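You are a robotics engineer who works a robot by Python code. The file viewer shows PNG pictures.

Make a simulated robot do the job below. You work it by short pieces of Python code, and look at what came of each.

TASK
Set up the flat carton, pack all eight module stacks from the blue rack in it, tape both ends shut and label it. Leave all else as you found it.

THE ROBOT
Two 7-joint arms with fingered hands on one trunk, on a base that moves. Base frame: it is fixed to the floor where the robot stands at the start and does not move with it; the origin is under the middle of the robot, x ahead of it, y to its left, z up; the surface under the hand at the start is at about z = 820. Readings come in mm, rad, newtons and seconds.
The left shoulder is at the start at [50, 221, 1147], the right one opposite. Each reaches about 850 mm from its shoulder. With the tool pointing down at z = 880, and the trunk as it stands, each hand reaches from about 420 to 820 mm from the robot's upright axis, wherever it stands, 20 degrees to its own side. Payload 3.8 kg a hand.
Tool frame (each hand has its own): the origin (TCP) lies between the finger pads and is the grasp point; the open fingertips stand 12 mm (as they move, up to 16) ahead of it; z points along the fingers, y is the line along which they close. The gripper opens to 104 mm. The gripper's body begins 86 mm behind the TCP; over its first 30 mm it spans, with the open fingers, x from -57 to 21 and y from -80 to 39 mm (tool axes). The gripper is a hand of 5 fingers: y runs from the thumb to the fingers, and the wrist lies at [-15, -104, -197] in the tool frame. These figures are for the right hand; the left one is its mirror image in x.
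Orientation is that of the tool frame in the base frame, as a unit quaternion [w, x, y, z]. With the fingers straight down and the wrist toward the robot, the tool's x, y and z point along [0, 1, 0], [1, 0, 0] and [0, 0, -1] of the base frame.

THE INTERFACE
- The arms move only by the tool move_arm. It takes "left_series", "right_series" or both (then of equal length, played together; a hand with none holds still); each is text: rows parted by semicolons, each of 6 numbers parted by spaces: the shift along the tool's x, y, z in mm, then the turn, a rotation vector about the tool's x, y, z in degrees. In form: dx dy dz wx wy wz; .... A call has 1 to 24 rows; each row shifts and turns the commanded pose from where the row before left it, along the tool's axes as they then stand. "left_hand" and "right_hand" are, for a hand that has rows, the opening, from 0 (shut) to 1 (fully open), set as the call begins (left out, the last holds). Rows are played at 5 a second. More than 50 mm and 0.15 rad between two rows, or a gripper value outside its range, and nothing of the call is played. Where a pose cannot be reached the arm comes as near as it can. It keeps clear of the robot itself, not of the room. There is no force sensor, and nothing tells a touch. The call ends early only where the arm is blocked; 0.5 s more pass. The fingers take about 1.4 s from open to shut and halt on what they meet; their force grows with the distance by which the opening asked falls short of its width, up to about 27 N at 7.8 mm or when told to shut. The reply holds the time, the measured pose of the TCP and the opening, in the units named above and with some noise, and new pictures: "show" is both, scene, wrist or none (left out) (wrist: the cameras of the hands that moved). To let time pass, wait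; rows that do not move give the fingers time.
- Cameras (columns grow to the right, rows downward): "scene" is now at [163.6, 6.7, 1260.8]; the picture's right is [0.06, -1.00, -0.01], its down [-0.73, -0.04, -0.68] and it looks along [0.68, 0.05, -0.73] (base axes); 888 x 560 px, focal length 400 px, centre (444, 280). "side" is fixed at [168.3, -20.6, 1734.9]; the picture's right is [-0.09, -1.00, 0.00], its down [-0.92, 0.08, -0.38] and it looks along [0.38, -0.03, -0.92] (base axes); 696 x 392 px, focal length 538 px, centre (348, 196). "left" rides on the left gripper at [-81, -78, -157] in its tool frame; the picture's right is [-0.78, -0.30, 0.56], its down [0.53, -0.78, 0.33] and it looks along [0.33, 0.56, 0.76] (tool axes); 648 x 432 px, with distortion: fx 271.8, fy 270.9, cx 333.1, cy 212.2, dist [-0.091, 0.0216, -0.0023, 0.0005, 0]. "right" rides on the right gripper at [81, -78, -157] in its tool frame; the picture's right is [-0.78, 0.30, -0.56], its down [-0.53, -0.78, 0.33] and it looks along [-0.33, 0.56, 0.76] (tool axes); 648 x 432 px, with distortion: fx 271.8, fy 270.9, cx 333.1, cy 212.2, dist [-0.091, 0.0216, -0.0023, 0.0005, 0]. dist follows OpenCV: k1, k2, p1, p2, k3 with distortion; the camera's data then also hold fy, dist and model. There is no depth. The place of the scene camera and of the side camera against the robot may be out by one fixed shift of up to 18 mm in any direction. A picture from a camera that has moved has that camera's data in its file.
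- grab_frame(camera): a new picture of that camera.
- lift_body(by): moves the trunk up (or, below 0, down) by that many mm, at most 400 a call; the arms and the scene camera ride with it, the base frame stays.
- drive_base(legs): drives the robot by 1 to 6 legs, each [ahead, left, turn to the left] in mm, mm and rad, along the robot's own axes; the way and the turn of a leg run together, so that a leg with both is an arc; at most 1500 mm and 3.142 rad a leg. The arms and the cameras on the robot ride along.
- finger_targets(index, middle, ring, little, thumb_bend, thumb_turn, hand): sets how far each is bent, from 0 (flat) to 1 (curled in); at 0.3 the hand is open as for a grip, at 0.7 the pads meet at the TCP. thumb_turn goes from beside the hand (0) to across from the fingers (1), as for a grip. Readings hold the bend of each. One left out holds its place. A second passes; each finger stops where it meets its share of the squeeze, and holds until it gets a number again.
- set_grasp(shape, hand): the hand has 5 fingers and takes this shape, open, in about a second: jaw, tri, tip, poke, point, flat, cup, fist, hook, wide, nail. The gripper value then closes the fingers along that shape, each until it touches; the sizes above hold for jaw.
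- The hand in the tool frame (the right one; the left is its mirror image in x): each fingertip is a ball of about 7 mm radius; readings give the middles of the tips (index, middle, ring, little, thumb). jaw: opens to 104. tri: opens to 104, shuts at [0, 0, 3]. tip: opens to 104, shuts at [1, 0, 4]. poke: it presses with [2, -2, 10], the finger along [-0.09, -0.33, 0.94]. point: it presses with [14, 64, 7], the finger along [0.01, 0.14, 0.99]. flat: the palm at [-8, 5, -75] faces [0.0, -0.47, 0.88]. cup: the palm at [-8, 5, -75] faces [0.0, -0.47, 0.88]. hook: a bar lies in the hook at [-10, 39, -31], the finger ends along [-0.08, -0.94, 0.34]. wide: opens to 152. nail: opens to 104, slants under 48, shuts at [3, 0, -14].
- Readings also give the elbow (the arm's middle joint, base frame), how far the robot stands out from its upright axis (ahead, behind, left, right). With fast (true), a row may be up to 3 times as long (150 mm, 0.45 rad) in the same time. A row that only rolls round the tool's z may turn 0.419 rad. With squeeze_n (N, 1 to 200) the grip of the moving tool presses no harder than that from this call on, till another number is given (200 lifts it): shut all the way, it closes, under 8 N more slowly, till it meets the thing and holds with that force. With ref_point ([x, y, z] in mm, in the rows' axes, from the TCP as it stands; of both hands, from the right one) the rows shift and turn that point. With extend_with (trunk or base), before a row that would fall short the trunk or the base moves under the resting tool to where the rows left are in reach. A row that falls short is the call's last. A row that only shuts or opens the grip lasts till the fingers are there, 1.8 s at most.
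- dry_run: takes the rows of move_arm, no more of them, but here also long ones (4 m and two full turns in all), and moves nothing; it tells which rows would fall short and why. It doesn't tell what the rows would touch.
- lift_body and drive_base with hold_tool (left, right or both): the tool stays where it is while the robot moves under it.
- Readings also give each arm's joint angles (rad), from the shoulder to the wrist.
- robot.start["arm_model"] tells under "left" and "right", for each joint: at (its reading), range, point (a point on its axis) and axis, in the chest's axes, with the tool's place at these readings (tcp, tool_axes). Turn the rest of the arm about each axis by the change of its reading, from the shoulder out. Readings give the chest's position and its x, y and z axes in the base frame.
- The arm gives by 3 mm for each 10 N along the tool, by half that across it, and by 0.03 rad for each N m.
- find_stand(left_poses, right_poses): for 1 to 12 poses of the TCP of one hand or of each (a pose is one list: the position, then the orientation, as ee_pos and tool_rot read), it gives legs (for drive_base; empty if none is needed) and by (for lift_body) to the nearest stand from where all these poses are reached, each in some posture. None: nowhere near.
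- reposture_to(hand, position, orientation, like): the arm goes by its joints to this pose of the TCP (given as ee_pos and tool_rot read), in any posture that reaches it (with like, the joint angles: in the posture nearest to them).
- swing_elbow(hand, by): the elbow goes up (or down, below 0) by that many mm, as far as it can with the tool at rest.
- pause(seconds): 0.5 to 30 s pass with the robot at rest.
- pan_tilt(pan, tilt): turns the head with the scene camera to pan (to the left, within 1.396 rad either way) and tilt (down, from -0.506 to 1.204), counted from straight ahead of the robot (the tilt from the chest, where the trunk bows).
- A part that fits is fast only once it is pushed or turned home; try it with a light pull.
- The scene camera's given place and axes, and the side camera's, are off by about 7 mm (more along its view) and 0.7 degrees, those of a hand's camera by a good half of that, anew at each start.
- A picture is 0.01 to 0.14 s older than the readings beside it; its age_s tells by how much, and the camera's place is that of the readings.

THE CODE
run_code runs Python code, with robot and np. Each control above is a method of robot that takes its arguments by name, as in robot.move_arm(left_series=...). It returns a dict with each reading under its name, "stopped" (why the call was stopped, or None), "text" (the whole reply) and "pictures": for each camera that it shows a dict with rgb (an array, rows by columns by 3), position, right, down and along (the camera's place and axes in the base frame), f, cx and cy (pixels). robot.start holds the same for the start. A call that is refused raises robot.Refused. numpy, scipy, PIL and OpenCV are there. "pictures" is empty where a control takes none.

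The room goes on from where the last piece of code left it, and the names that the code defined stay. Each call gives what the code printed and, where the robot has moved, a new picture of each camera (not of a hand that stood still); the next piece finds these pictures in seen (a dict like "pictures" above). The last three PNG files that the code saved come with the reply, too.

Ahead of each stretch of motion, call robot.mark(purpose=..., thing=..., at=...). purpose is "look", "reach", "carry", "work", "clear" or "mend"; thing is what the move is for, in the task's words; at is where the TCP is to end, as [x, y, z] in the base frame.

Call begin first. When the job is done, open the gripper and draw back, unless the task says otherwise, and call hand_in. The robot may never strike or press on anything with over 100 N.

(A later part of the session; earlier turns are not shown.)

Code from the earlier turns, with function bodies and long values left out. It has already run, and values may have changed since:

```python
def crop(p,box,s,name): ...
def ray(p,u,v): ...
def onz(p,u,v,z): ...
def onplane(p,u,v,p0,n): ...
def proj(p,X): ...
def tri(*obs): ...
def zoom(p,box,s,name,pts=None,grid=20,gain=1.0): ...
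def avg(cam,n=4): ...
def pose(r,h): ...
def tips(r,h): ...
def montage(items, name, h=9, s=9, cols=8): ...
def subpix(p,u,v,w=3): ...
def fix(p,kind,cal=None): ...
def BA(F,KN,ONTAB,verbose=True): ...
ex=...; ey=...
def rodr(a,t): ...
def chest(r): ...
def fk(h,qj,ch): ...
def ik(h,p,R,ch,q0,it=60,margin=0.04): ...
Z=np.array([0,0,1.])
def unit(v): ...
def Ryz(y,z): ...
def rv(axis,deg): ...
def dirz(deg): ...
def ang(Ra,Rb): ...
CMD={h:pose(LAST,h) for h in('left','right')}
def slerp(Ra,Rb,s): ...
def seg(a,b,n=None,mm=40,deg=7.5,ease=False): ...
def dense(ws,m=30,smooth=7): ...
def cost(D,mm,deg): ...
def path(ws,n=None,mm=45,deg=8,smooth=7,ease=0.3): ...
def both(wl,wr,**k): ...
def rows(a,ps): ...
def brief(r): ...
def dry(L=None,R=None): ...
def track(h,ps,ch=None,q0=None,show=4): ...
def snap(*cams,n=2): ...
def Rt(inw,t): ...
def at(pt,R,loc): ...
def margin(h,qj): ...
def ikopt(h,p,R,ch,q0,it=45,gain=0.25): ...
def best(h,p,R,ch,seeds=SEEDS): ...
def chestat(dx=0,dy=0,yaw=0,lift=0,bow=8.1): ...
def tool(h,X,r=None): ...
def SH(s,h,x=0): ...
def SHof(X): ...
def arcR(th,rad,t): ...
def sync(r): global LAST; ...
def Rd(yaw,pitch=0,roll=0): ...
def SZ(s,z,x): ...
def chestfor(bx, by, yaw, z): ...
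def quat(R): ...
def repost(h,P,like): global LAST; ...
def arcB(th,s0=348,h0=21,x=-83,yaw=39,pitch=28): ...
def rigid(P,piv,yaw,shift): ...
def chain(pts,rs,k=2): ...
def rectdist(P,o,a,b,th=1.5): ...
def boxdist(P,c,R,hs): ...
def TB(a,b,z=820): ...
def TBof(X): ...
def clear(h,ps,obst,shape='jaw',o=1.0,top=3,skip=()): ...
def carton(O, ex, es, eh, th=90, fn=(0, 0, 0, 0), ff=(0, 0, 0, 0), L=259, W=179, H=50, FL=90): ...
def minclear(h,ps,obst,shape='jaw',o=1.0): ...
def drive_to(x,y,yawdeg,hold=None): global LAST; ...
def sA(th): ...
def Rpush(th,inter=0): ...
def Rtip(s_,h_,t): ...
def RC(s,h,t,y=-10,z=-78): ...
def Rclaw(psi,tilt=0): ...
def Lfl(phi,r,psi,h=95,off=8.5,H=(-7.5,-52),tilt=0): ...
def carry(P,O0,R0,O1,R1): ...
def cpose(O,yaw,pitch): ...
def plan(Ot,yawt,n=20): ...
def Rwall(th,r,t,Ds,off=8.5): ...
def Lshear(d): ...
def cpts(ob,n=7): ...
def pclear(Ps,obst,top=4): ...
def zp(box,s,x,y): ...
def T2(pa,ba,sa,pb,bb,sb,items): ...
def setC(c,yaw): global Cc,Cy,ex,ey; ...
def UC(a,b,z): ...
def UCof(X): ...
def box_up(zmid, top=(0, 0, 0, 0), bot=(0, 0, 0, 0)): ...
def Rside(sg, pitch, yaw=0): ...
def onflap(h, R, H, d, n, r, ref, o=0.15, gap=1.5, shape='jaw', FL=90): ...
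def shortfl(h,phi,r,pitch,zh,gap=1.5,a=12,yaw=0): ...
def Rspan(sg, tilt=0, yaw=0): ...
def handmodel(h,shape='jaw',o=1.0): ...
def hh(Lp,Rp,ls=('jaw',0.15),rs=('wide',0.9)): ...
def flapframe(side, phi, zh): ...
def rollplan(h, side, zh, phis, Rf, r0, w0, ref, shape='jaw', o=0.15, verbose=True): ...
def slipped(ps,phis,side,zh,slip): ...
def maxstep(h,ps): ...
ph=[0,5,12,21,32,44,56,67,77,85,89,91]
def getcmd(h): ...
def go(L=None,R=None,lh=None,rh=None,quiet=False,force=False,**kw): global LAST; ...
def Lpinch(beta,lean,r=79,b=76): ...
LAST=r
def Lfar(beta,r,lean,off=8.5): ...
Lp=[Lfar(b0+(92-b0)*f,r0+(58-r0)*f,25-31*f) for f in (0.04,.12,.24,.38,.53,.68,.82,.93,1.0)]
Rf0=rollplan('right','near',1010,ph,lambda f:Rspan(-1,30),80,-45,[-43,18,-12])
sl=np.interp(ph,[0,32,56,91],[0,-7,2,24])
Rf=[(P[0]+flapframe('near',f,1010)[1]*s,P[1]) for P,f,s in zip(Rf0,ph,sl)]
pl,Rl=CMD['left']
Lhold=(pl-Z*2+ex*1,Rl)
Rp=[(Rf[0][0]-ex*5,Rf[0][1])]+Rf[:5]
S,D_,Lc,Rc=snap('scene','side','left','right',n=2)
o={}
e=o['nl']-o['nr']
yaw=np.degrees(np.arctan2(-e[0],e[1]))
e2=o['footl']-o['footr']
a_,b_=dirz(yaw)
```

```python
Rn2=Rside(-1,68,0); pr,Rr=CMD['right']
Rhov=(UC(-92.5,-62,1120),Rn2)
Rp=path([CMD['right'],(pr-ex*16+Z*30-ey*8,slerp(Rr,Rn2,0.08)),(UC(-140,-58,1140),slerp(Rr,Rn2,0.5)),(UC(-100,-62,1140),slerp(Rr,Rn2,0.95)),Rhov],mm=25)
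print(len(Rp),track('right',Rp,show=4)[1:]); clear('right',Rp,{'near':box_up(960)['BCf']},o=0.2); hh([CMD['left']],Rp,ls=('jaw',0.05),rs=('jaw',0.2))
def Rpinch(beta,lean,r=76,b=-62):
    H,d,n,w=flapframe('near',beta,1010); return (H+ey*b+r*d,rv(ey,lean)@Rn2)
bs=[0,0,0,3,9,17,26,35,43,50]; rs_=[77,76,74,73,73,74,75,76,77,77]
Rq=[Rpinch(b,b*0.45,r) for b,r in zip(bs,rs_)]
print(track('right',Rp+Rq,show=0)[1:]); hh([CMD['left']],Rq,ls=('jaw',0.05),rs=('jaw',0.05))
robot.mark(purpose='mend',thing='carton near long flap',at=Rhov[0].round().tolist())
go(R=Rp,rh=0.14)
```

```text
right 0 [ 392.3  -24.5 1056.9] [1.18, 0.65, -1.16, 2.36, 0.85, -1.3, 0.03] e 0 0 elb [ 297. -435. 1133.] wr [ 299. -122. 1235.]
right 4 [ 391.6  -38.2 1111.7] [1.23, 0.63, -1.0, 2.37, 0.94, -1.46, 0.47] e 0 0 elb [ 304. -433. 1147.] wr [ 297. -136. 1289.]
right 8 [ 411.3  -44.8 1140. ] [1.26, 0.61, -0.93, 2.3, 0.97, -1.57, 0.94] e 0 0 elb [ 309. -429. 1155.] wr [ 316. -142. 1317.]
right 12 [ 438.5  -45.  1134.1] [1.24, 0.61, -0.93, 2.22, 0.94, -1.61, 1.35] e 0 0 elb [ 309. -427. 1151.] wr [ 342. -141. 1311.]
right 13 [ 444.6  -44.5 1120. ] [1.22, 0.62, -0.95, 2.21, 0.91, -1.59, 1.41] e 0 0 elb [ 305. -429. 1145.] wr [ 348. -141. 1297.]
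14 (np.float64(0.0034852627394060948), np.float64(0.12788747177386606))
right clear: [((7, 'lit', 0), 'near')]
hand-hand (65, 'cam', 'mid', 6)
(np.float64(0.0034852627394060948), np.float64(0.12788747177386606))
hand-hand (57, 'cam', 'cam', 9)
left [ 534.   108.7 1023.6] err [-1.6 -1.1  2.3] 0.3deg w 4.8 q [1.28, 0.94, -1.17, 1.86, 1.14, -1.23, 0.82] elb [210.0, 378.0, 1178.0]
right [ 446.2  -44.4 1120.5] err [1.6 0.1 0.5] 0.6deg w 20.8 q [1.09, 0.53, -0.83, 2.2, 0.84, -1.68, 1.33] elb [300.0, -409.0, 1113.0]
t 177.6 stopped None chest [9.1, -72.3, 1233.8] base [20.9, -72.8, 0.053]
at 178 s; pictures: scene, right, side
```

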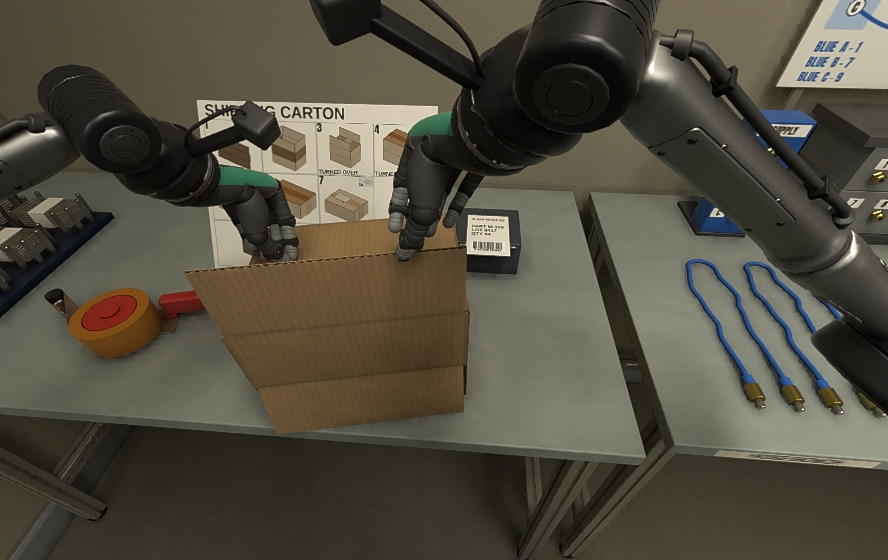

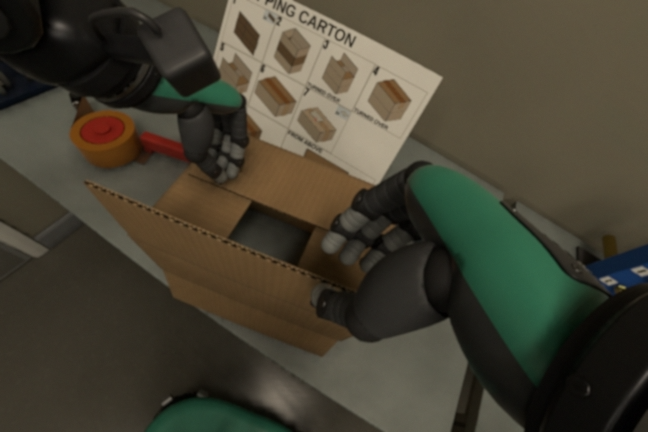

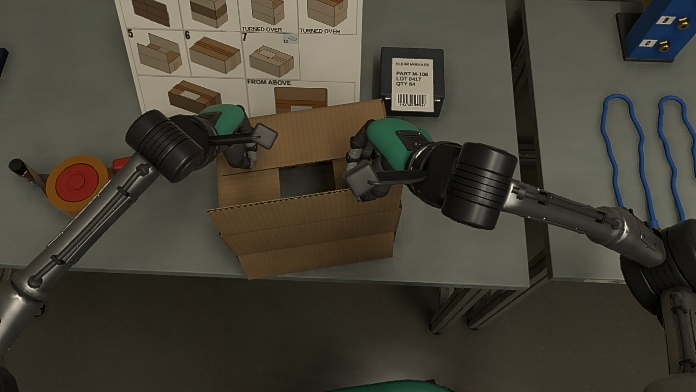

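```python
S,D_,Rc=snap('scene','side','right',n=2)
E=[UCof(onz(S,466,248,1101)),UCof(onz(S,186,271,1101)),UCof(onz(D_,350,189,1101)),UCof(onz(Rc,300,270,1101))]; print(np.round(E,1)); print(UCof(tips(LAST,'right')).round())
da=np.clip(np.mean([E[0][0],E[2][0],E[3][0]])+92,-8,8); print(da)
Rq=[(P[0]+ex*da,P[1]) for P in Rq]
robot.mark(purpose='reach',thing='carton near long flap',at=Rq[0][0].round().tolist())
go(R=path([CMD['right'],Rq[0]],n=3),quiet=True)
robot.mark(purpose='work',thing='carton near long flap',at=Rq[-1][0].round().tolist())
go(R=[Rq[0]]+Rq,rh=0.0,squeeze_n=16)
print(UCof(tips(LAST,'right')).round(),LAST['right_fingertips'])
```

```text
[[ -95.1 -121.2 1101. ]
 [ -92.7  131.9 1101. ]
 [ -94.5  -50.9 1101. ]
 [ -94.2  -43.5 1101. ]]
[[ -74.  -54. 1119.]
 [ -74.  -71. 1113.]
 [ -72.  -87. 1110.]
 [ -71. -106. 1115.]
 [-110.  -61. 1118.]]
-2.613919297346669
left [ 535.5  108.9 1027.1] err [-0.1 -0.9  5.8] 0.8deg w 3.9 q [1.28, 0.94, -1.17, 1.86, 1.14, -1.23, 0.82] elb [211.0, 378.0, 1175.0]
right [ 502.2  -40.4 1063.6] err [ 0.9 -0.7  4.1] 0.6deg w 0.0 q [1.13, 0.4, -0.84, 1.7, 1.06, -1.68, 1.15] elb [318.0, -370.0, 1115.0]
t 182.5 stopped None chest [8.0, -73.7, 1234.5] base [20.9, -72.8, 0.053]
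[[ -30.  -55. 1061.]
 [ -33.  -72. 1055.]
 [ -35.  -87. 1053.]
 [ -33. -107. 1057.]
 [ -43.  -61. 1065.]] [[7.2, 5.4, 3.2], [-11.3, 5.1, 2.8], [-26.2, 3.8, 0.1], [-42.9, 3.4, -11.6], [0.6, -7.6, 2.3]]
at 183 s; pictures: scene, right, side
```

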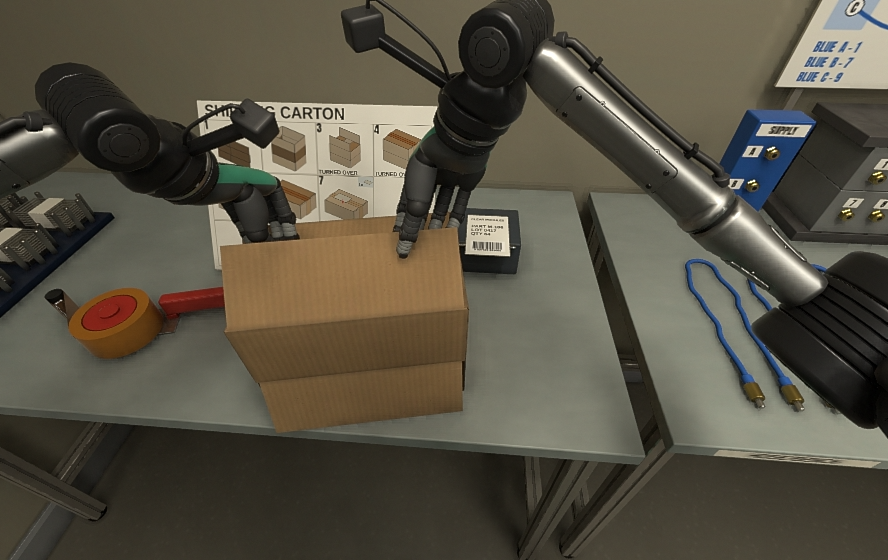

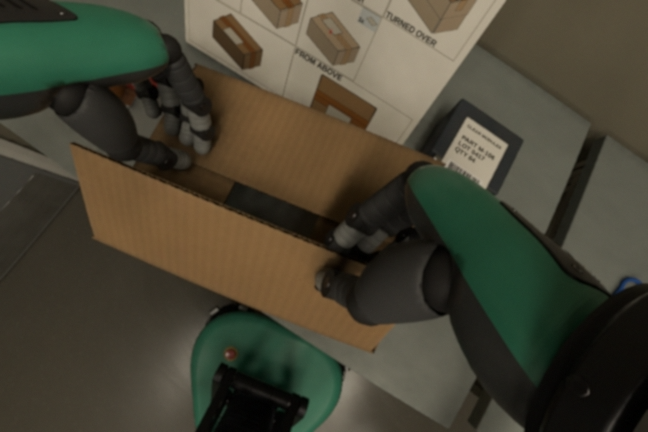

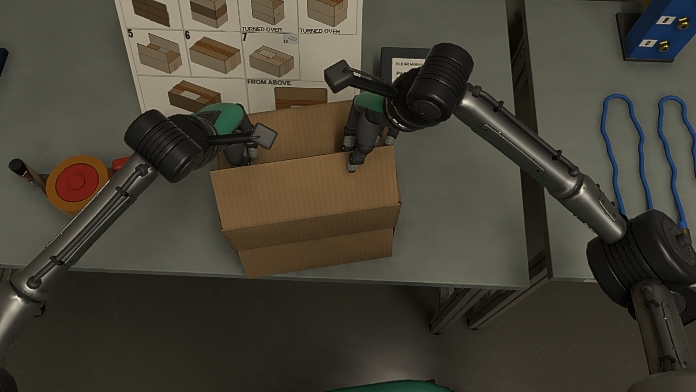

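```python
S,D_,Lc,Rc=snap('scene','side','left','right',n=4)
zoom(S,(30,265,250,375),5,'/tmp/a.png',gain=1.3)
zoom(D_,(0,135,150,230),7,'/tmp/b.png',gain=1.3)
zoom(Rc,(180,0,510,170),3.3,'/tmp/c.png',gain=1.2)
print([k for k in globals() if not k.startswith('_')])
```

```text
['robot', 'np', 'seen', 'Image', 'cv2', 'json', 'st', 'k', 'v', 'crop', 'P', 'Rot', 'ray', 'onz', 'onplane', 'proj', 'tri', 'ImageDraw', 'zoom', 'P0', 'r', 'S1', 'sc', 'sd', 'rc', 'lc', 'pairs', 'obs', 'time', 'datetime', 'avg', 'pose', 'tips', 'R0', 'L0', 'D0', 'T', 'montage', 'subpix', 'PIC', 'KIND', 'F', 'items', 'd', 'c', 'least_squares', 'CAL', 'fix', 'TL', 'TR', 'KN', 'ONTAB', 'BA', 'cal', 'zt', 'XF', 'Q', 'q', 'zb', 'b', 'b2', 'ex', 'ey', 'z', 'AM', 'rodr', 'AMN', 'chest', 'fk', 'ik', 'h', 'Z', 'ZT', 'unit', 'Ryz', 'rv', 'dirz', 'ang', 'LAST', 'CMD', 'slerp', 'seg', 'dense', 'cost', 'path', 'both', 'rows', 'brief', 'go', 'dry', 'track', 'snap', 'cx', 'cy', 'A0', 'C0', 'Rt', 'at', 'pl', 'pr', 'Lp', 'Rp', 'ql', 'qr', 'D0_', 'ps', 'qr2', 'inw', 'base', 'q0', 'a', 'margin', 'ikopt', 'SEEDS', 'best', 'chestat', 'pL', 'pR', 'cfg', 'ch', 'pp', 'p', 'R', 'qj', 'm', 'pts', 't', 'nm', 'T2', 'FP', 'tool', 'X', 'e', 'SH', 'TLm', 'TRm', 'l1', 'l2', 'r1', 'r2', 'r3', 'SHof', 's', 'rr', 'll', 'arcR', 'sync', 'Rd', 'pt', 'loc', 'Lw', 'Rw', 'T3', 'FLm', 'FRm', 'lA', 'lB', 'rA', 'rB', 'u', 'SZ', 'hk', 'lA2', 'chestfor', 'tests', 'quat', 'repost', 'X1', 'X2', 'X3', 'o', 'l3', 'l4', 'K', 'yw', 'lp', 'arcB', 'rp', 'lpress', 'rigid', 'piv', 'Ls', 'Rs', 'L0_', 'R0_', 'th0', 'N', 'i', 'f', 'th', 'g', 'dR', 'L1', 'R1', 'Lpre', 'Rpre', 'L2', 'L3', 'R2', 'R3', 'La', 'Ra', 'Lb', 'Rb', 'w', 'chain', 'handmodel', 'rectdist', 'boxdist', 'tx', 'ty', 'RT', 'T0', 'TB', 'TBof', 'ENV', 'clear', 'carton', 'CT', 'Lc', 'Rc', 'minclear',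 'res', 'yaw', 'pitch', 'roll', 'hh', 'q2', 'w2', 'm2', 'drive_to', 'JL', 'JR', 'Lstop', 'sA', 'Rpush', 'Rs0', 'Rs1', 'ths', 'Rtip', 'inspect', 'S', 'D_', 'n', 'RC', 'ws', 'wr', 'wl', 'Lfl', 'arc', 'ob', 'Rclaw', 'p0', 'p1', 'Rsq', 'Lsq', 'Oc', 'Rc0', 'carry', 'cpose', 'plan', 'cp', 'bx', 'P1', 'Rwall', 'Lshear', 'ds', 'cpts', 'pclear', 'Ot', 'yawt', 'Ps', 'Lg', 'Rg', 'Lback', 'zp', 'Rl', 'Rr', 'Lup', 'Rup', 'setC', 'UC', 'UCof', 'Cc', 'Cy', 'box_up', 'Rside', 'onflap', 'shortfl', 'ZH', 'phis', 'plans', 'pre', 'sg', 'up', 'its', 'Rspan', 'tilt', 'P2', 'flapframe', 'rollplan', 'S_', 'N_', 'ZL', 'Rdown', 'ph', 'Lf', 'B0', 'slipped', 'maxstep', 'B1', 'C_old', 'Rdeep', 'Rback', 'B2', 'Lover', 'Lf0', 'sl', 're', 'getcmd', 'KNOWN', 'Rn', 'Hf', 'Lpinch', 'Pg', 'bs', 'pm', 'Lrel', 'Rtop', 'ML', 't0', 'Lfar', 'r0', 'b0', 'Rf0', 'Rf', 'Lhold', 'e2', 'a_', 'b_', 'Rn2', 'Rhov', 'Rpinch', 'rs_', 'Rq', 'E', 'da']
at 183 s; pictures: a.png, b.png, c.png
```

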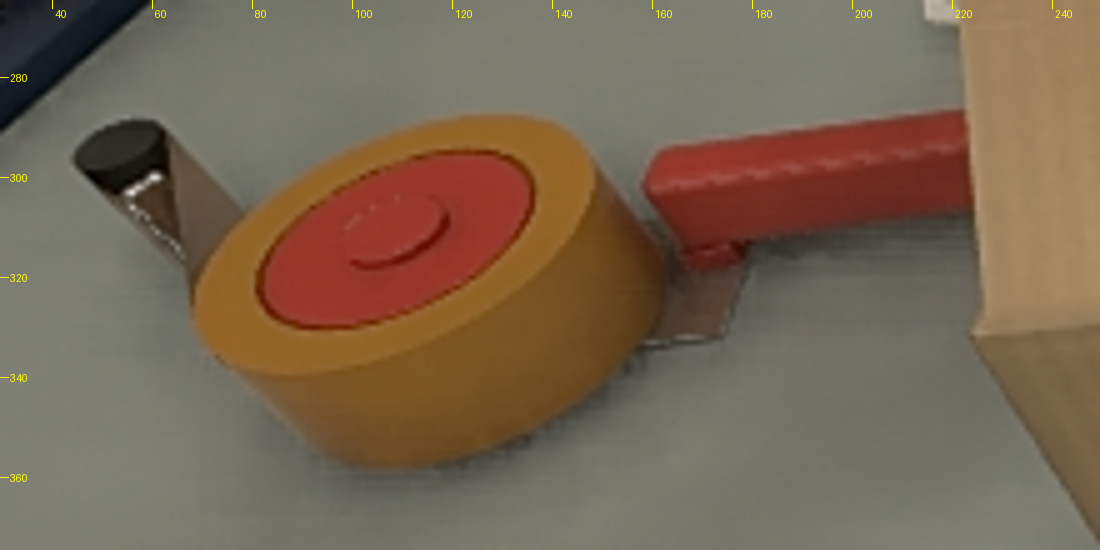

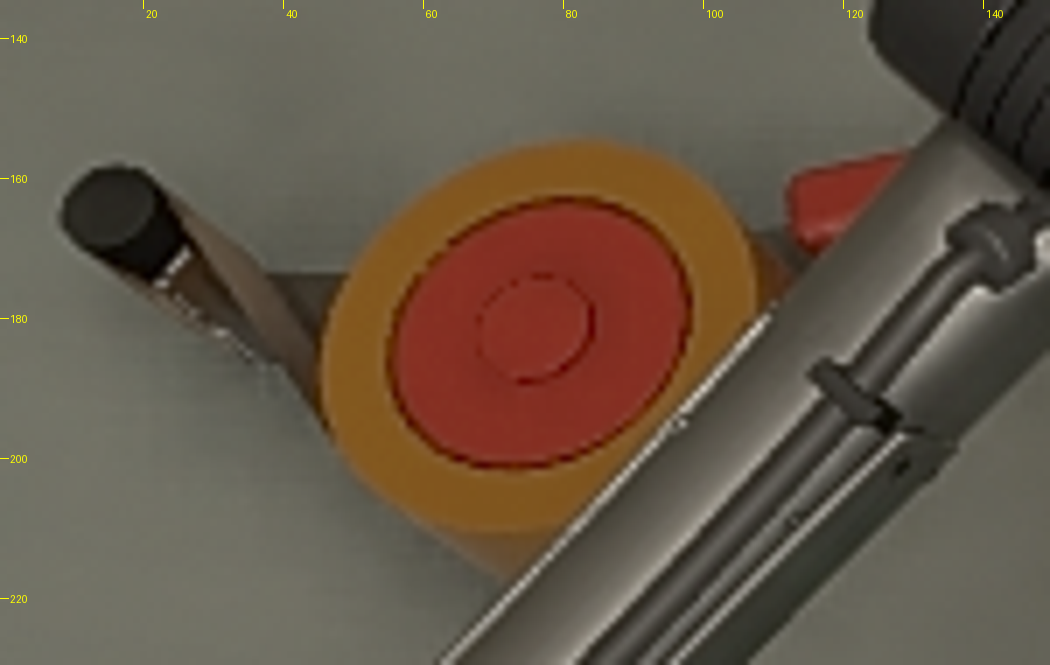

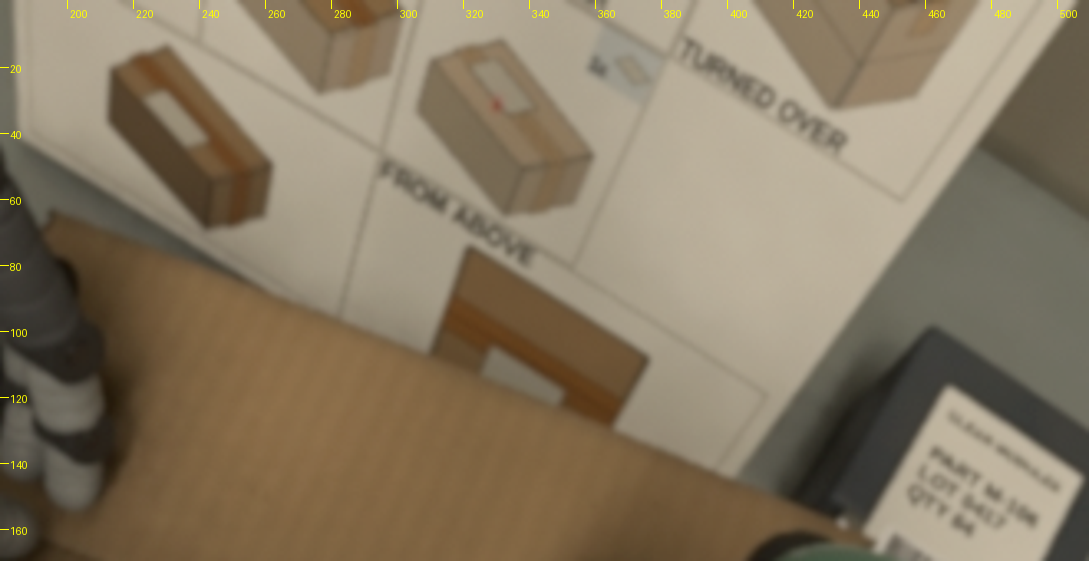

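```python
G0=np.array([635.8,543,851.]); gu=unit(np.array([634.5,311,851.])-G0); gw=Z.copy(); gv=np.cross(gw,gu); RG0=np.column_stack([gu,gv,gw])
def GF(X): return (np.array(X)-G0)@RG0
for nm,(x,y),z in [('plate far1',(270,274),822),('plate far2',(350,276),822),('plate far3',(755,231),822),('plate far4',(785,229),822),('plate near1',(275,372),822),('handle c',(790,185),867)]:
    print(nm,GF(onz(D_,*zp((0,135),7,x,y),z)).round())
for nm,(x,y),z in [('plate a',(722,338),822),('plate b',(750,265),822),('plate c',(640,348),822),('roller',(120,147),878),('hub',(398,228),882),('h0',(655,165),867),('blade top',(127,195),876),('blade bot',(183,252),826)]:
    print(nm,GF(onz(S,*zp((30,265),5,x,y),z)).round())
def grasp(tau,hc=(-14,22,-50),u0=232):
    ha=rv(Z,8)@np.array([1.,0,0]); hv=np.cross(Z,ha); t=np.radians(tau)
    R=Ryz(hv*np.cos(t)+Z*np.sin(t),hv*np.sin(t)-Z*np.cos(t)); return (np.array([232.,0,0])+ha*(u0-232)-R@np.array(hc),R)
def gunR(al,roll=0):
    a=np.radians(al); u=ey*np.cos(a)+Z*np.sin(a); v=ey*np.sin(a)-Z*np.cos(a); return np.column_stack([u,v,np.cross(u,v)])
def G2T(g,GT): return (g[0]+g[1]@GT[0],g[1]@GT[1])
def Rflat(head,slope,roll=0):
    d=rv(Z,head)@ex; s=np.radians(slope); f=d*np.cos(s)-Z*np.sin(s); n=-Z*np.cos(s)-d*np.sin(s); n=rv(f,roll)@n
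    return Ryz(0.882*f-0.471*n,0.471*f+0.882*n)
GT=grasp(20)
keys={'pick':(G0,RG0),'start':(UC(0,-144,955),gunR(110)),'edge':(UC(0,-141,1020),gunR(100)),'mid':(UC(0,0,1024),gunR(75)),'end':(UC(0,141,1020),gunR(55)),'down':(UC(0,144,955),gunR(50)),'cut':(UC(0,144,950),gunR(80))}
for bx,by,bh in((20,200,0),(0,200,10),(-20,160,0)):
    ch=chestfor(bx,by,bh,1234); print(bx,by,bh)
    q=ik('right',*G2T(keys['pick'],GT),ch,np.array([0.9,0.5,-0.9,1.5,0.8,-1.0,1.0]),it=200)[0]; prev=None
    for k,g in keys.items():
        P=G2T(g,GT)
        if k=='start': ps=path([prev,G2T((G0+[-60,-200,290],RG0),GT),G2T((UC(0,-100,1140),slerp(RG0,g[1],0.3)),GT),P])
        else: ps=[P] if prev is None else seg(prev,P)
        q,w,m=track('right',ps,ch=ch,q0=q,show=0); print('  ',k,P[0].round(),np.round(q,2).tolist(),round(w,1),round(m,2),(P[0]+P[1]@[-15,-104,-197]).round()); prev=P
```

```text
plate far1 [  8.   5. -29.]
plate far2 [ 29.   3. -29.]
plate far3 [136.   8. -29.]
plate far4 [144.   8. -29.]
plate near1 [ 13. -24. -29.]
handle c [164.  -3.  16.]
plate a [183. -45. -29.]
plate b [178. -13. -29.]
plate c [158. -48. -29.]
roller [-2. -2. 27.]
hub [113. -46.  31.]
h0 [166.  -8.  16.]
blade top [ 12. -22.  25.]
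blade bot [-16.  -2. -25.]
20 200 0
   pick [629. 324. 796.] [0.9, -0.14, -1.28, 0.81, -0.22, -0.8, 1.34] 0.0 0.26 [467. 287. 946.]
   start [ 605. -194. 1159.] [0.62, 0.75, 0.16, 1.12, 2.25, -1.46, -2.75] 0.1 0.04 [ 470. -370. 1139.]
   edge [ 601. -154. 1234.] [0.72, 0.79, 0.13, 1.34, 2.09, -1.4, -2.55] 0.0 0.32 [ 466. -332. 1244.]
   mid [ 582.   81. 1237.] [0.88, 0.72, -0.32, 1.9, 1.54, -1.15, -2.11] 0.0 0.5 [ 445.  -77. 1315.]
   end [ 564.  291. 1202.] [1.26, 0.31, -0.89, 1.8, 1.0, -1.26, -1.73] 0.0 0.58 [ 424.  168. 1326.]
   down [ 562.  309. 1126.] [1.19, 0.3, -1.02, 1.8, 0.87, -1.19, -1.72] 0.0 0.7 [ 422.  197. 1259.]
   cut [ 571.  206. 1166.] [0.89, 0.65, -0.7, 1.97, 1.27, -0.78, -1.88] 0.0 0.54 [ 435.   41. 1232.]
0 200 10
   pick [629. 324. 796.] [0.87, 0.08, -1.2, 0.96, -0.21, -0.87, 1.36] 0.0 0.48 [467. 287. 946.]
   start [ 605. -194. 1159.] [0.51, 1.47, -0.61, 1.18, 0.22, 1.28, -0.14] 0.0 0.33 [ 470. -370. 1139.]
   edge [ 601. -154. 1234.] [0.59, 1.61, -0.53, 1.4, 0.07, 1.1, 0.01] 0.0 0.8 [ 466. -332. 1244.]
   mid [ 582.   81. 1237.] [0.94, 1.26, -0.53, 1.96, -1.25, 0.79, 0.98] 0.0 0.55 [ 445.  -77. 1315.]
   end [ 564.  291. 1202.] [1.39, 0.62, -1.01, 1.89, -2.04, 1.14, 1.53] 0.0 0.5 [ 424.  168. 1326.]
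   down [ 562.  309. 1126.] [1.32, 0.59, -1.14, 1.88, -2.19, 1.09, 1.57] 0.0 0.62 [ 422.  197. 1259.]
   cut [ 571.  206. 1166.] [1.04, 1.04, -0.89, 2.05, -1.77, 0.52, 1.4] 0.0 0.46 [ 435.   41. 1232.]
-20 160 0
   pick [629. 324. 796.] [1.07, -0.36, -1.57, 0.36, 0.01, -0.57, 1.5] 6.2 0.04 [467. 287. 946.]
   start [ 605. -194. 1159.] [0.74, 0.75, -0.07, 1.06, 2.32, -1.34, -2.81] 0.3 0.04 [ 470. -370. 1139.]
   edge [ 601. -154. 1234.] [0.85, 0.78, -0.08, 1.27, 2.12, -1.28, -2.6] 0.0 0.26 [ 466. -332. 1244.]
   mid [ 582.   81. 1237.] [1.05, 0.65, -0.53, 1.74, 1.51, -1.06, -2.11] 0.0 0.46 [ 445.  -77. 1315.]
   end [ 564.  291. 1202.] [1.38, 0.2, -0.99, 1.55, 1.03, -1.15, -1.78] 0.0 0.6 [ 424.  168. 1326.]
   down [ 562.  309. 1126.] [1.31, 0.17, -1.11, 1.53, 0.92, -1.09, -1.76] 0.0 0.57 [ 422.  197. 1259.]
   cut [ 571.  206. 1166.] [1.04, 0.53, -0.84, 1.77, 1.27, -0.72, -1.9] 0.0 0.66 [ 435.   41. 1232.]
at 183 s; pictures: none, as the robot has not moved
```

```python
robot.mark(purpose='work',thing='carton near long flap',at=UC(-25,-62,1022).round().tolist())
r=robot.finger_targets(index=0.38,middle=0.38,ring=0.38,little=0.38,hand='right'); LAST=r; brief(r); print(r['right_fingertips'],UCof(tips(LAST,'right')).round())
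Lpark=(np.array([470,300,1130.]),Rflat(-50,20))
pl,Rl=CMD['left']
Lp=path([CMD['left'],(pl+Z*45+ey*25+ex*5,Rl),(pl+Z*100+ey*100,slerp(Rl,Lpark[1],0.5)),Lpark],mm=35)
print(len(Lp),track('left',Lp,show=3)[1:])
```

```text
left [ 535.7  108.9 1026. ] err [ 0.1 -0.9  4.7] 0.6deg w 3.3 q [1.28, 0.94, -1.17, 1.86, 1.14, -1.23, 0.82] elb [208.0, 380.0, 1175.0]
right [ 500.6  -39.6 1064.3] err [-0.7  0.1  4.8] 0.5deg w 25.0 q [1.13, 0.4, -0.84, 1.7, 1.06, -1.68, 1.15] elb [318.0, -370.0, 1115.0]
t 183.8 stopped None chest [7.9, -73.2, 1234.5] base [20.8, -72.7, 0.053]
[[6.9, 27.0, 7.3], [-9.9, 25.9, 4.4], [-26.5, 28.0, 3.6], [-46.0, 32.9, -9.3], [-0.4, -12.7, 5.4]] [[ -13.  -53. 1050.]
 [ -15.  -69. 1047.]
 [ -16.  -85. 1041.]
 [  -9. -108. 1044.]
 [ -50.  -60. 1064.]]
left 0 [ 536.8  120.7 1040.7] [1.31, 0.96, -1.15, 1.85, 1.19, -1.25, 0.79] e 0 0 elb [ 207.  383. 1184.] wr [ 457.  176. 1242.]
left 3 [ 531.4  181.3 1100.5] [1.35, 1.11, -1.05, 1.82, 1.43, -1.22, 0.37] e 0 0 elb [ 172.  408. 1205.] wr [ 447.  251. 1295.]
left 6 [ 496.   258.8 1126.1] [1.27, 1.36, -0.95, 1.8, 1.8, -1.15, -0.26] e 0 0 elb [ 106.  434. 1219.] wr [ 411.  351. 1311.]
left 8 [ 470.  300. 1130.] [1.22, 1.49, -0.92, 1.76, 2.02, -1.16, -0.62] e 0 0 elb [  71.  441. 1230.] wr [ 388.  404. 1311.]
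9 (np.float64(0.0013728919117222051), np.float64(0.66709156861308))
at 184 s; pictures: scene, right, side
```

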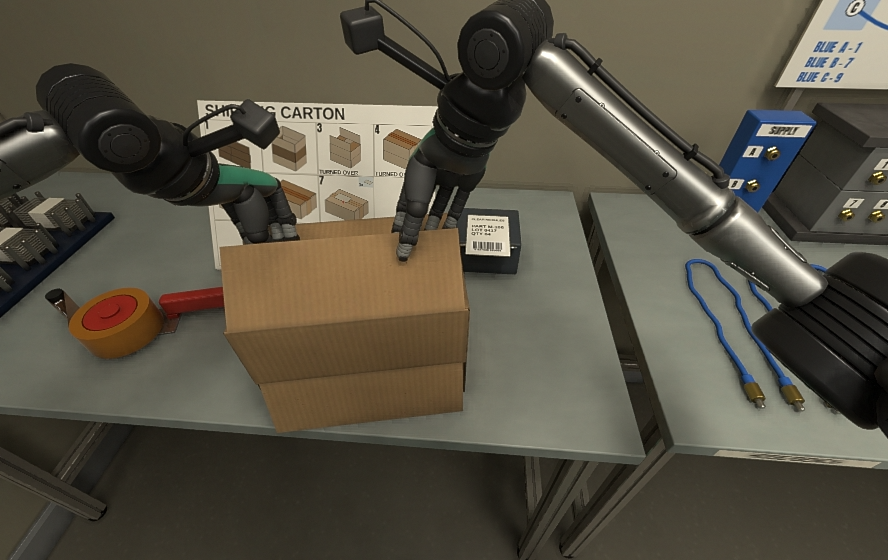

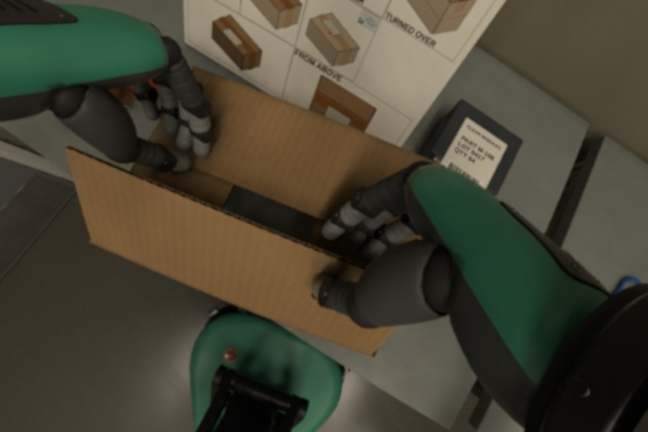

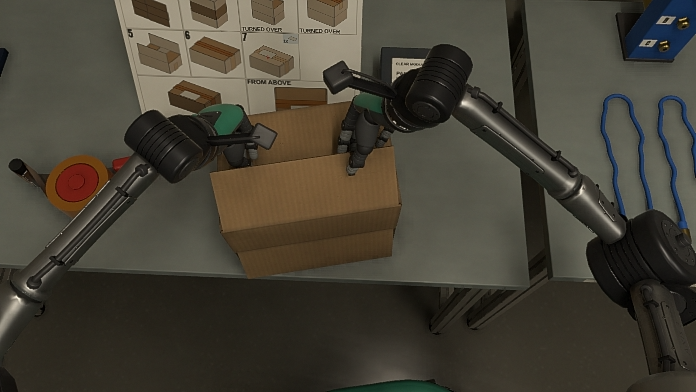

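```python
Lpark=(np.array([470,320,1075.]),Rflat(-45,20))
Lp=path([CMD['left'],(pl+Z*45+ey*25+ex*8,Rl),(pl+Z*75+ey*110,slerp(Rl,Lpark[1],0.5)),Lpark],mm=30)
MT=np.array([0,-12,4.]); 
def Rnear(beta,r,lean,pitch,off=9.5):
    H,d,n,w=flapframe('near',beta,1010); return at(H+ex*da+d*r+n*off+ey*(-60),rv(ey,lean)@Rside(-1,pitch,0),MT)
t0=UCof(CMD['right'][0]+CMD['right'][1]@MT); r0=np.sqrt((92-da+t0[0])**2+(t0[2]-1010)**2-90); b0=np.degrees(np.arctan2(92-da+t0[0],t0[2]-1010)+np.arcsin(9.5/r0)); print(t0,r0,b0)
fs=[0,0,0.04,.12,.25,.4,.56,.72,.86,.96,1.0][:len(Lp)] ; fs+= [1.0]*(len(Lp)-len(fs)); fs[-1]=1.0
Rp=[Rnear(b0+(89-b0)*f,r0+(66-r0)*f,22.5-20*f,68+14*f) for f in fs]
print(len(Lp),maxstep('right',Rp)); hh(Lp,Rp,ls=('jaw',0.05),rs=('jaw',0.5)); clear('left',Lp[1:],{'near':box_up(960,top=(-90,0,-50,0))['BCf']},o=0.05)
go(L=Lp,R=Rp)
print(LAST['right_fingertips'],UCof(tips(LAST,'right')).round())
```

```text
[ -48.1  -60.5 1060.7] 68.0942820885982 50.555192567662324
10 (np.float64(6.6), np.float64(3.9))
hand-hand (56, 'cam', 'cam', 0)
left clear: [((8, 'thumb', 0), 'near')]
left [ 468.5  320.4 1073.3] err [-1.5  0.4 -1.7] 0.4deg w 3.3 q [1.08, 1.57, -0.95, 1.79, 2.03, -0.97, -0.66] elb [50.0, 443.0, 1233.0]
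right [ 521.9  -36.8 1027.3] err [ 1.8 -0.1  3.2] 0.6deg w 55.8 q [1.14, 0.42, -1.05, 1.84, 0.69, -1.59, 1.13] elb [315.0, -373.0, 1112.0]
t 186.7 stopped None chest [9.5, -72.5, 1234.6] base [20.9, -72.8, 0.053]
[[7.7, 47.1, 4.6], [-11.1, 47.7, 4.0], [-27.7, 46.9, 2.0], [-45.4, 44.7, -12.8], [-0.6, -23.0, 6.2]] [[  32.  -52. 1021.]
 [  33.  -71. 1019.]
 [  32.  -88. 1019.]
 [  30. -107. 1031.]
 [ -38.  -61. 1022.]]
at 187 s; pictures: scene, right, left, side
```

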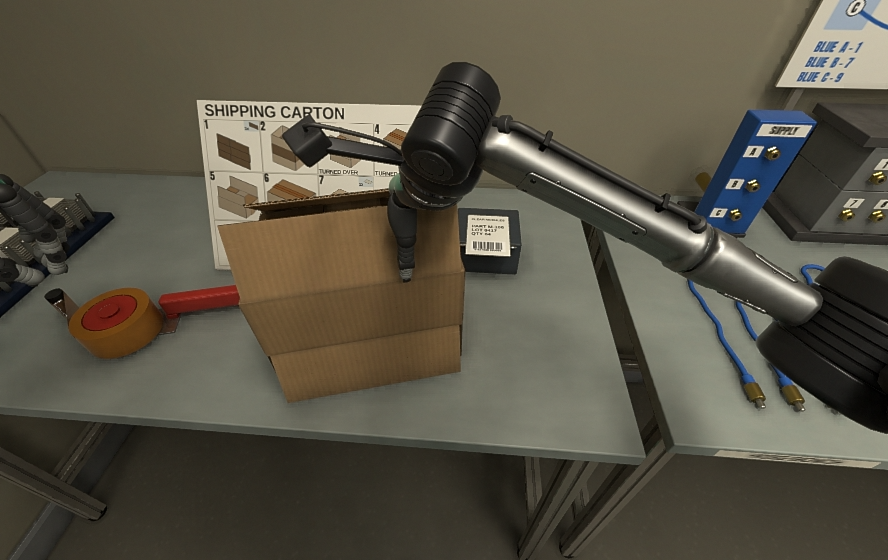

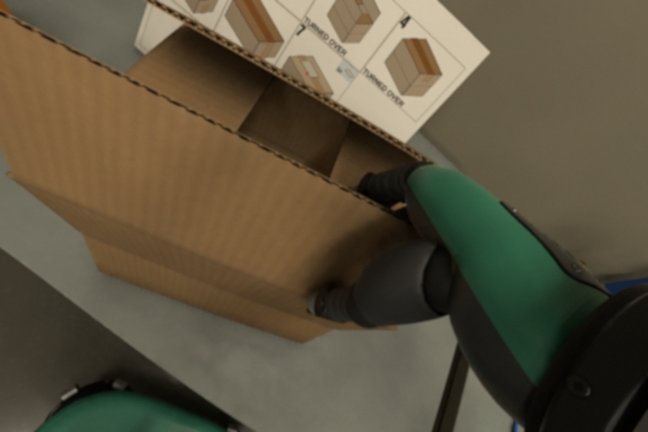

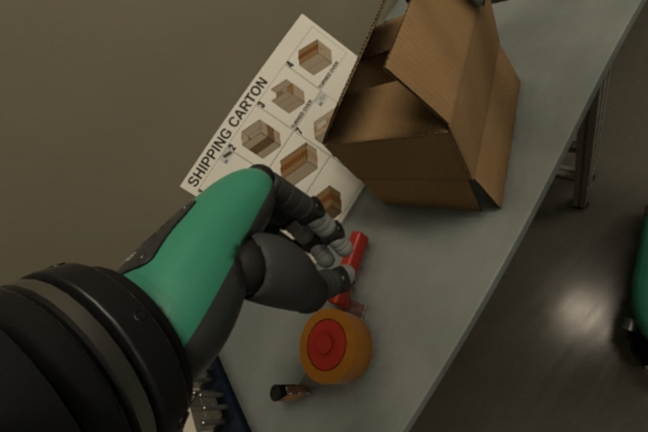

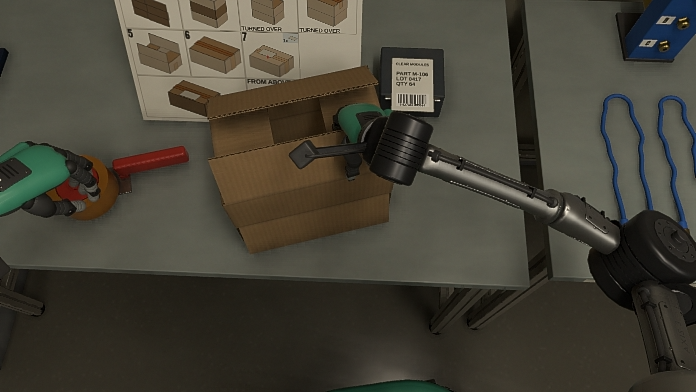

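```python
S,D_,Lc,Rc=snap('scene','side','left','right',n=2)
zoom(S,(200,170,530,420),3.2,'/tmp/a.png',gain=1.3)
zoom(D_,(190,40,460,270),4,'/tmp/b.png',gain=1.3)
zoom(Lc,(300,0,540,230),4,'/tmp/c.png',gain=1.5)
```

```text
at 187 s; pictures: a.png, b.png, c.png
```

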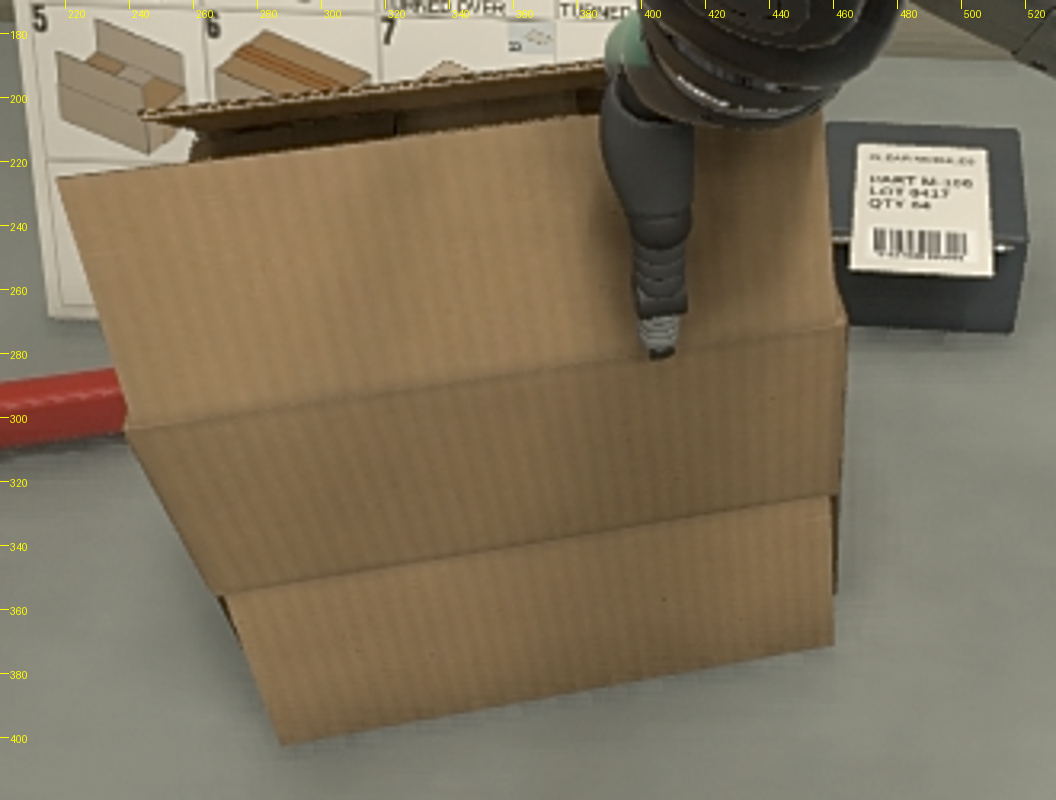

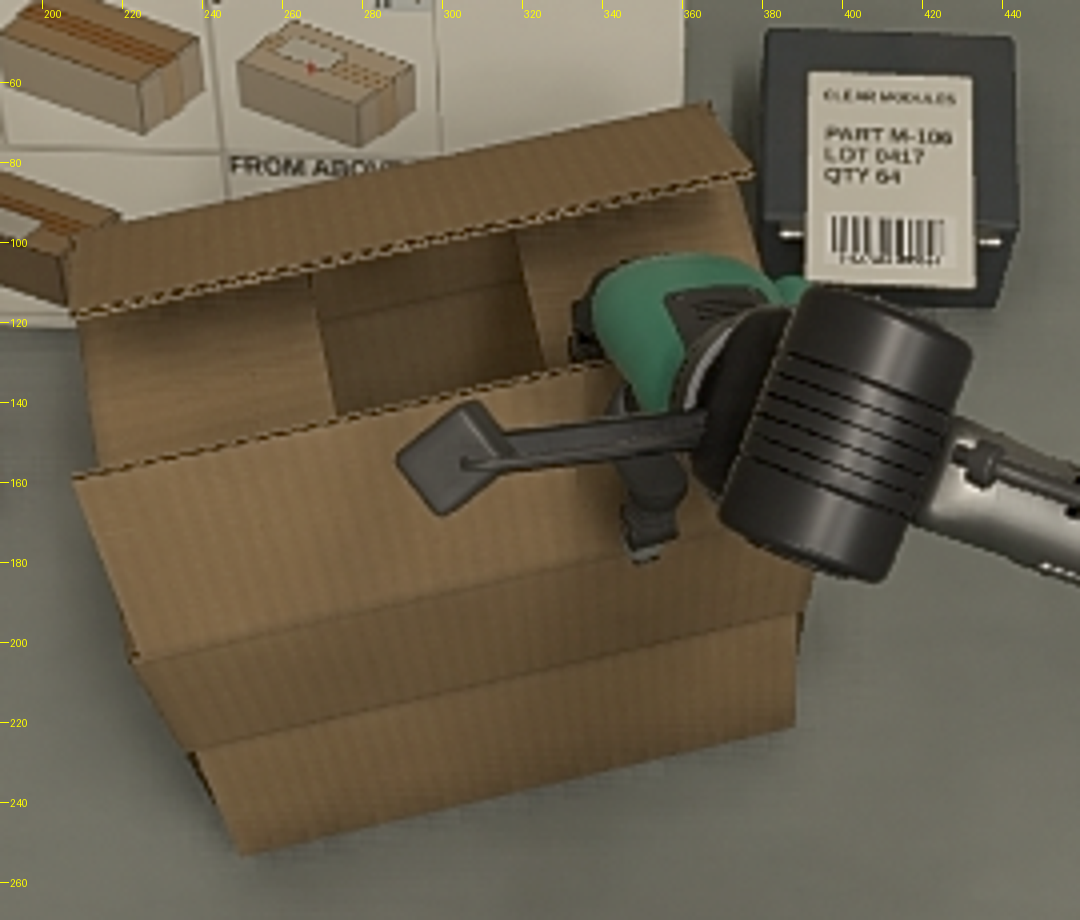

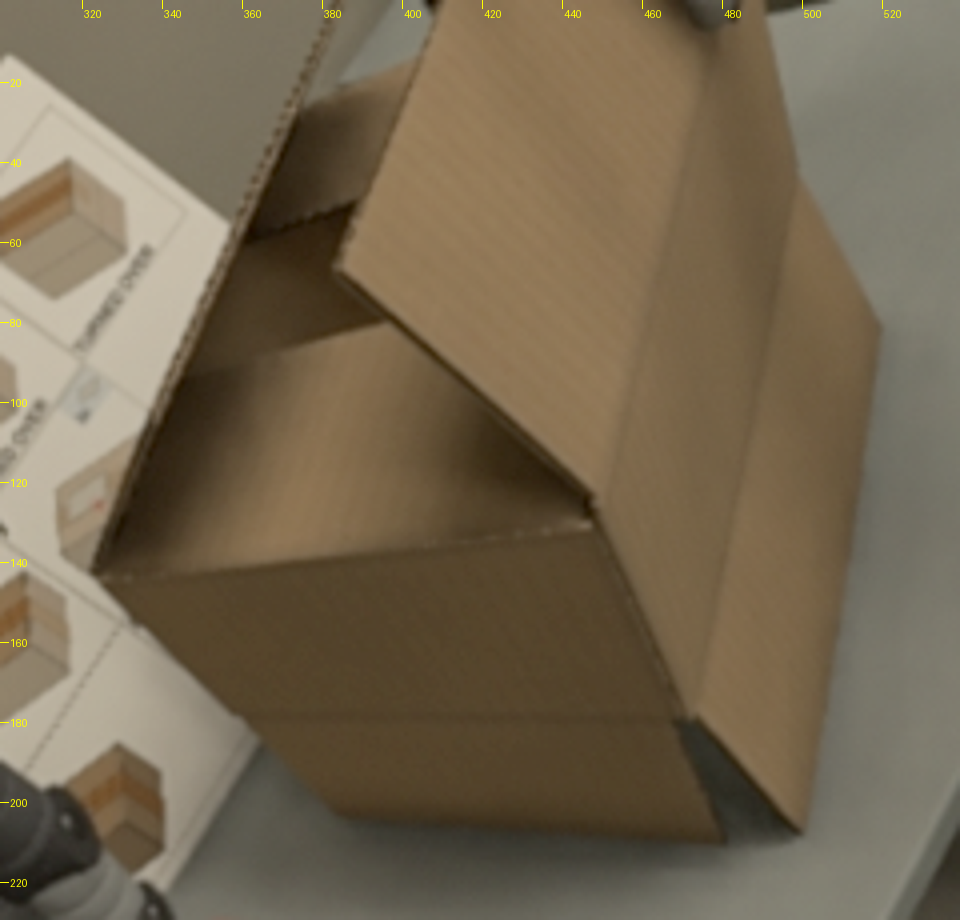

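```python
zs=lambda x,y:(S,*zp((200,170),3.2,x,y)); zd=lambda x,y:(D_,*zp((190,40),4,x,y)); zl=lambda x,y:(Lc,*zp((300,0),4,x,y))
o={}
for nm,its in [('ntipL',[zs(58,178),zd(73,478),zl(335,270)]),('hl',[zs(126,430),zd(132,660),zl(594,505)]),('ftipL',[zs(138,116),zd(70,316)]),('fhL',[zd(72,243),zl(97,572)]),('lol',[zs(220,597),zd(190,753),zl(692,718)]),('lor',[zs(835,494),zd(800,611)]),('footl',[zs(281,745),zd(243,855),zl(800,832)]),('footr',[zs(834,644),zd(794,725),zl(881,327)])]:
    X,e=tri(*its); o[nm]=X; print(nm,X.round(1),TBof(X).round(1),e)
o['fhR']=onz(*zd(710,102),1010); o['ftipR']=onz(*zd(755,174),o['ftipL'][2]); print(o['fhR'],TBof(o['fhR']))
e=o['footl']-o['footr']+o['lol']-o['lor']+o['fhL']-o['fhR']; setC((o['hl']+o['fhR'])/2,np.degrees(np.arctan2(-e[0],e[1]))); print(Cc,Cy)
for k in o: print(k,UCof(o[k]).round(1))
print(UCof(tips(LAST,'right')).round())
```

```text
ntipL [ 504.4  151.  1094.6] [[  86.1  503.3 1094.6]] [0.6, 1.1, 0.7]
hl [ 472.   149.1 1010.4] [[  54.1  497.2 1010.4]] [0.8, 0.6, 1.3]
ftipL [ 582.9  159.7 1066.9] [[ 162.8  521.8 1066.9]] [0.4, 0.4]
fhL [ 651.2  174.5 1010.4] [[ 228.6  545.2 1010.4]] [0.4, 0.4]
lol [472.4 148.2 907.2] [[ 54.6 496.4 907.2]] [0.1, 0.8, 0.7]
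lor [ 512.9 -106.7  908.5] [[127.3 248.7 908.5]] [0.8, 0.8]
footl [453.8 141.9 821.7] [[ 37.  487.8 821.7]] [1.1, 0.8, 1.5]
footr [ 493.6 -107.3  822.1] [[108.2 245.6 822.1]] [0.7, 0.3, 0.8]
[ 696.7  -82.7 1010. ] [[ 306.5  295.9 1010. ]]
[584.3  33.2   0. ] 9.393366729853003
ntipL [ -59.6  129.3 1094.6]
hl [ -92.   132.7 1010.4]
ftipL [  19.2  125.  1066.9]
fhL [  89.   128.5 1010.4]
lol [-91.7 131.7 907.2]
lor [ -93.3 -126.4  908.5]
footl [-111.1  128.6  821.7]
footr [-112.5 -123.8  822.1]
fhR [  92.  -132.7 1010. ]
ftipR [  17.2 -128.2 1066.9]
[[ -26.  -54. 1021.]
 [ -27.  -73. 1019.]
 [ -29.  -89. 1019.]
 [ -32. -109. 1031.]
 [ -96.  -57. 1022.]]
at 187 s; pictures: none, as the robot has not moved
```

```python
pr,Rr=CMD['right']
Rg=(UC(-84,-58,1036),rv(ey,12)@Rside(-1,80,0))
Rmv=rigid((Rg[0]+Z*1.5,Rg[1]),Cc,-3-Cy,np.array([540,30,0])-Cc)
robot.mark(purpose='mend',thing='carton',at=Rmv[0].round().tolist())
Rp=path([CMD['right'],Rg],n=3)+[Rg,Rg]+path([Rg,Rmv],n=8)
go(R=Rp,rh=0.0,squeeze_n=14)
print(LAST['right_fingertips'])
```

```text
left [ 471.4  321.2 1073.8] err [ 1.4  1.2 -1.2] 0.2deg w 3.3 q [1.08, 1.57, -0.95, 1.79, 2.03, -0.97, -0.66] elb [50.0, 442.0, 1235.0]
right [ 454.   -22.8 1038.2] err [0.9 0.7 0.7] 0.6deg w 6.5 q [1.13, 0.36, -1.03, 1.95, 0.79, -1.82, 1.39] elb [318.0, -358.0, 1109.0]
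t 190.5 stopped None chest [8.9, -72.4, 1234.5] base [20.8, -72.7, 0.053]
[[5.0, 3.0, 2.9], [-10.8, 2.3, 3.6], [-28.1, 0.8, 1.9], [-41.7, 42.8, -12.1], [1.6, -10.8, 1.2]]
at 190 s; pictures: scene, right, side
```

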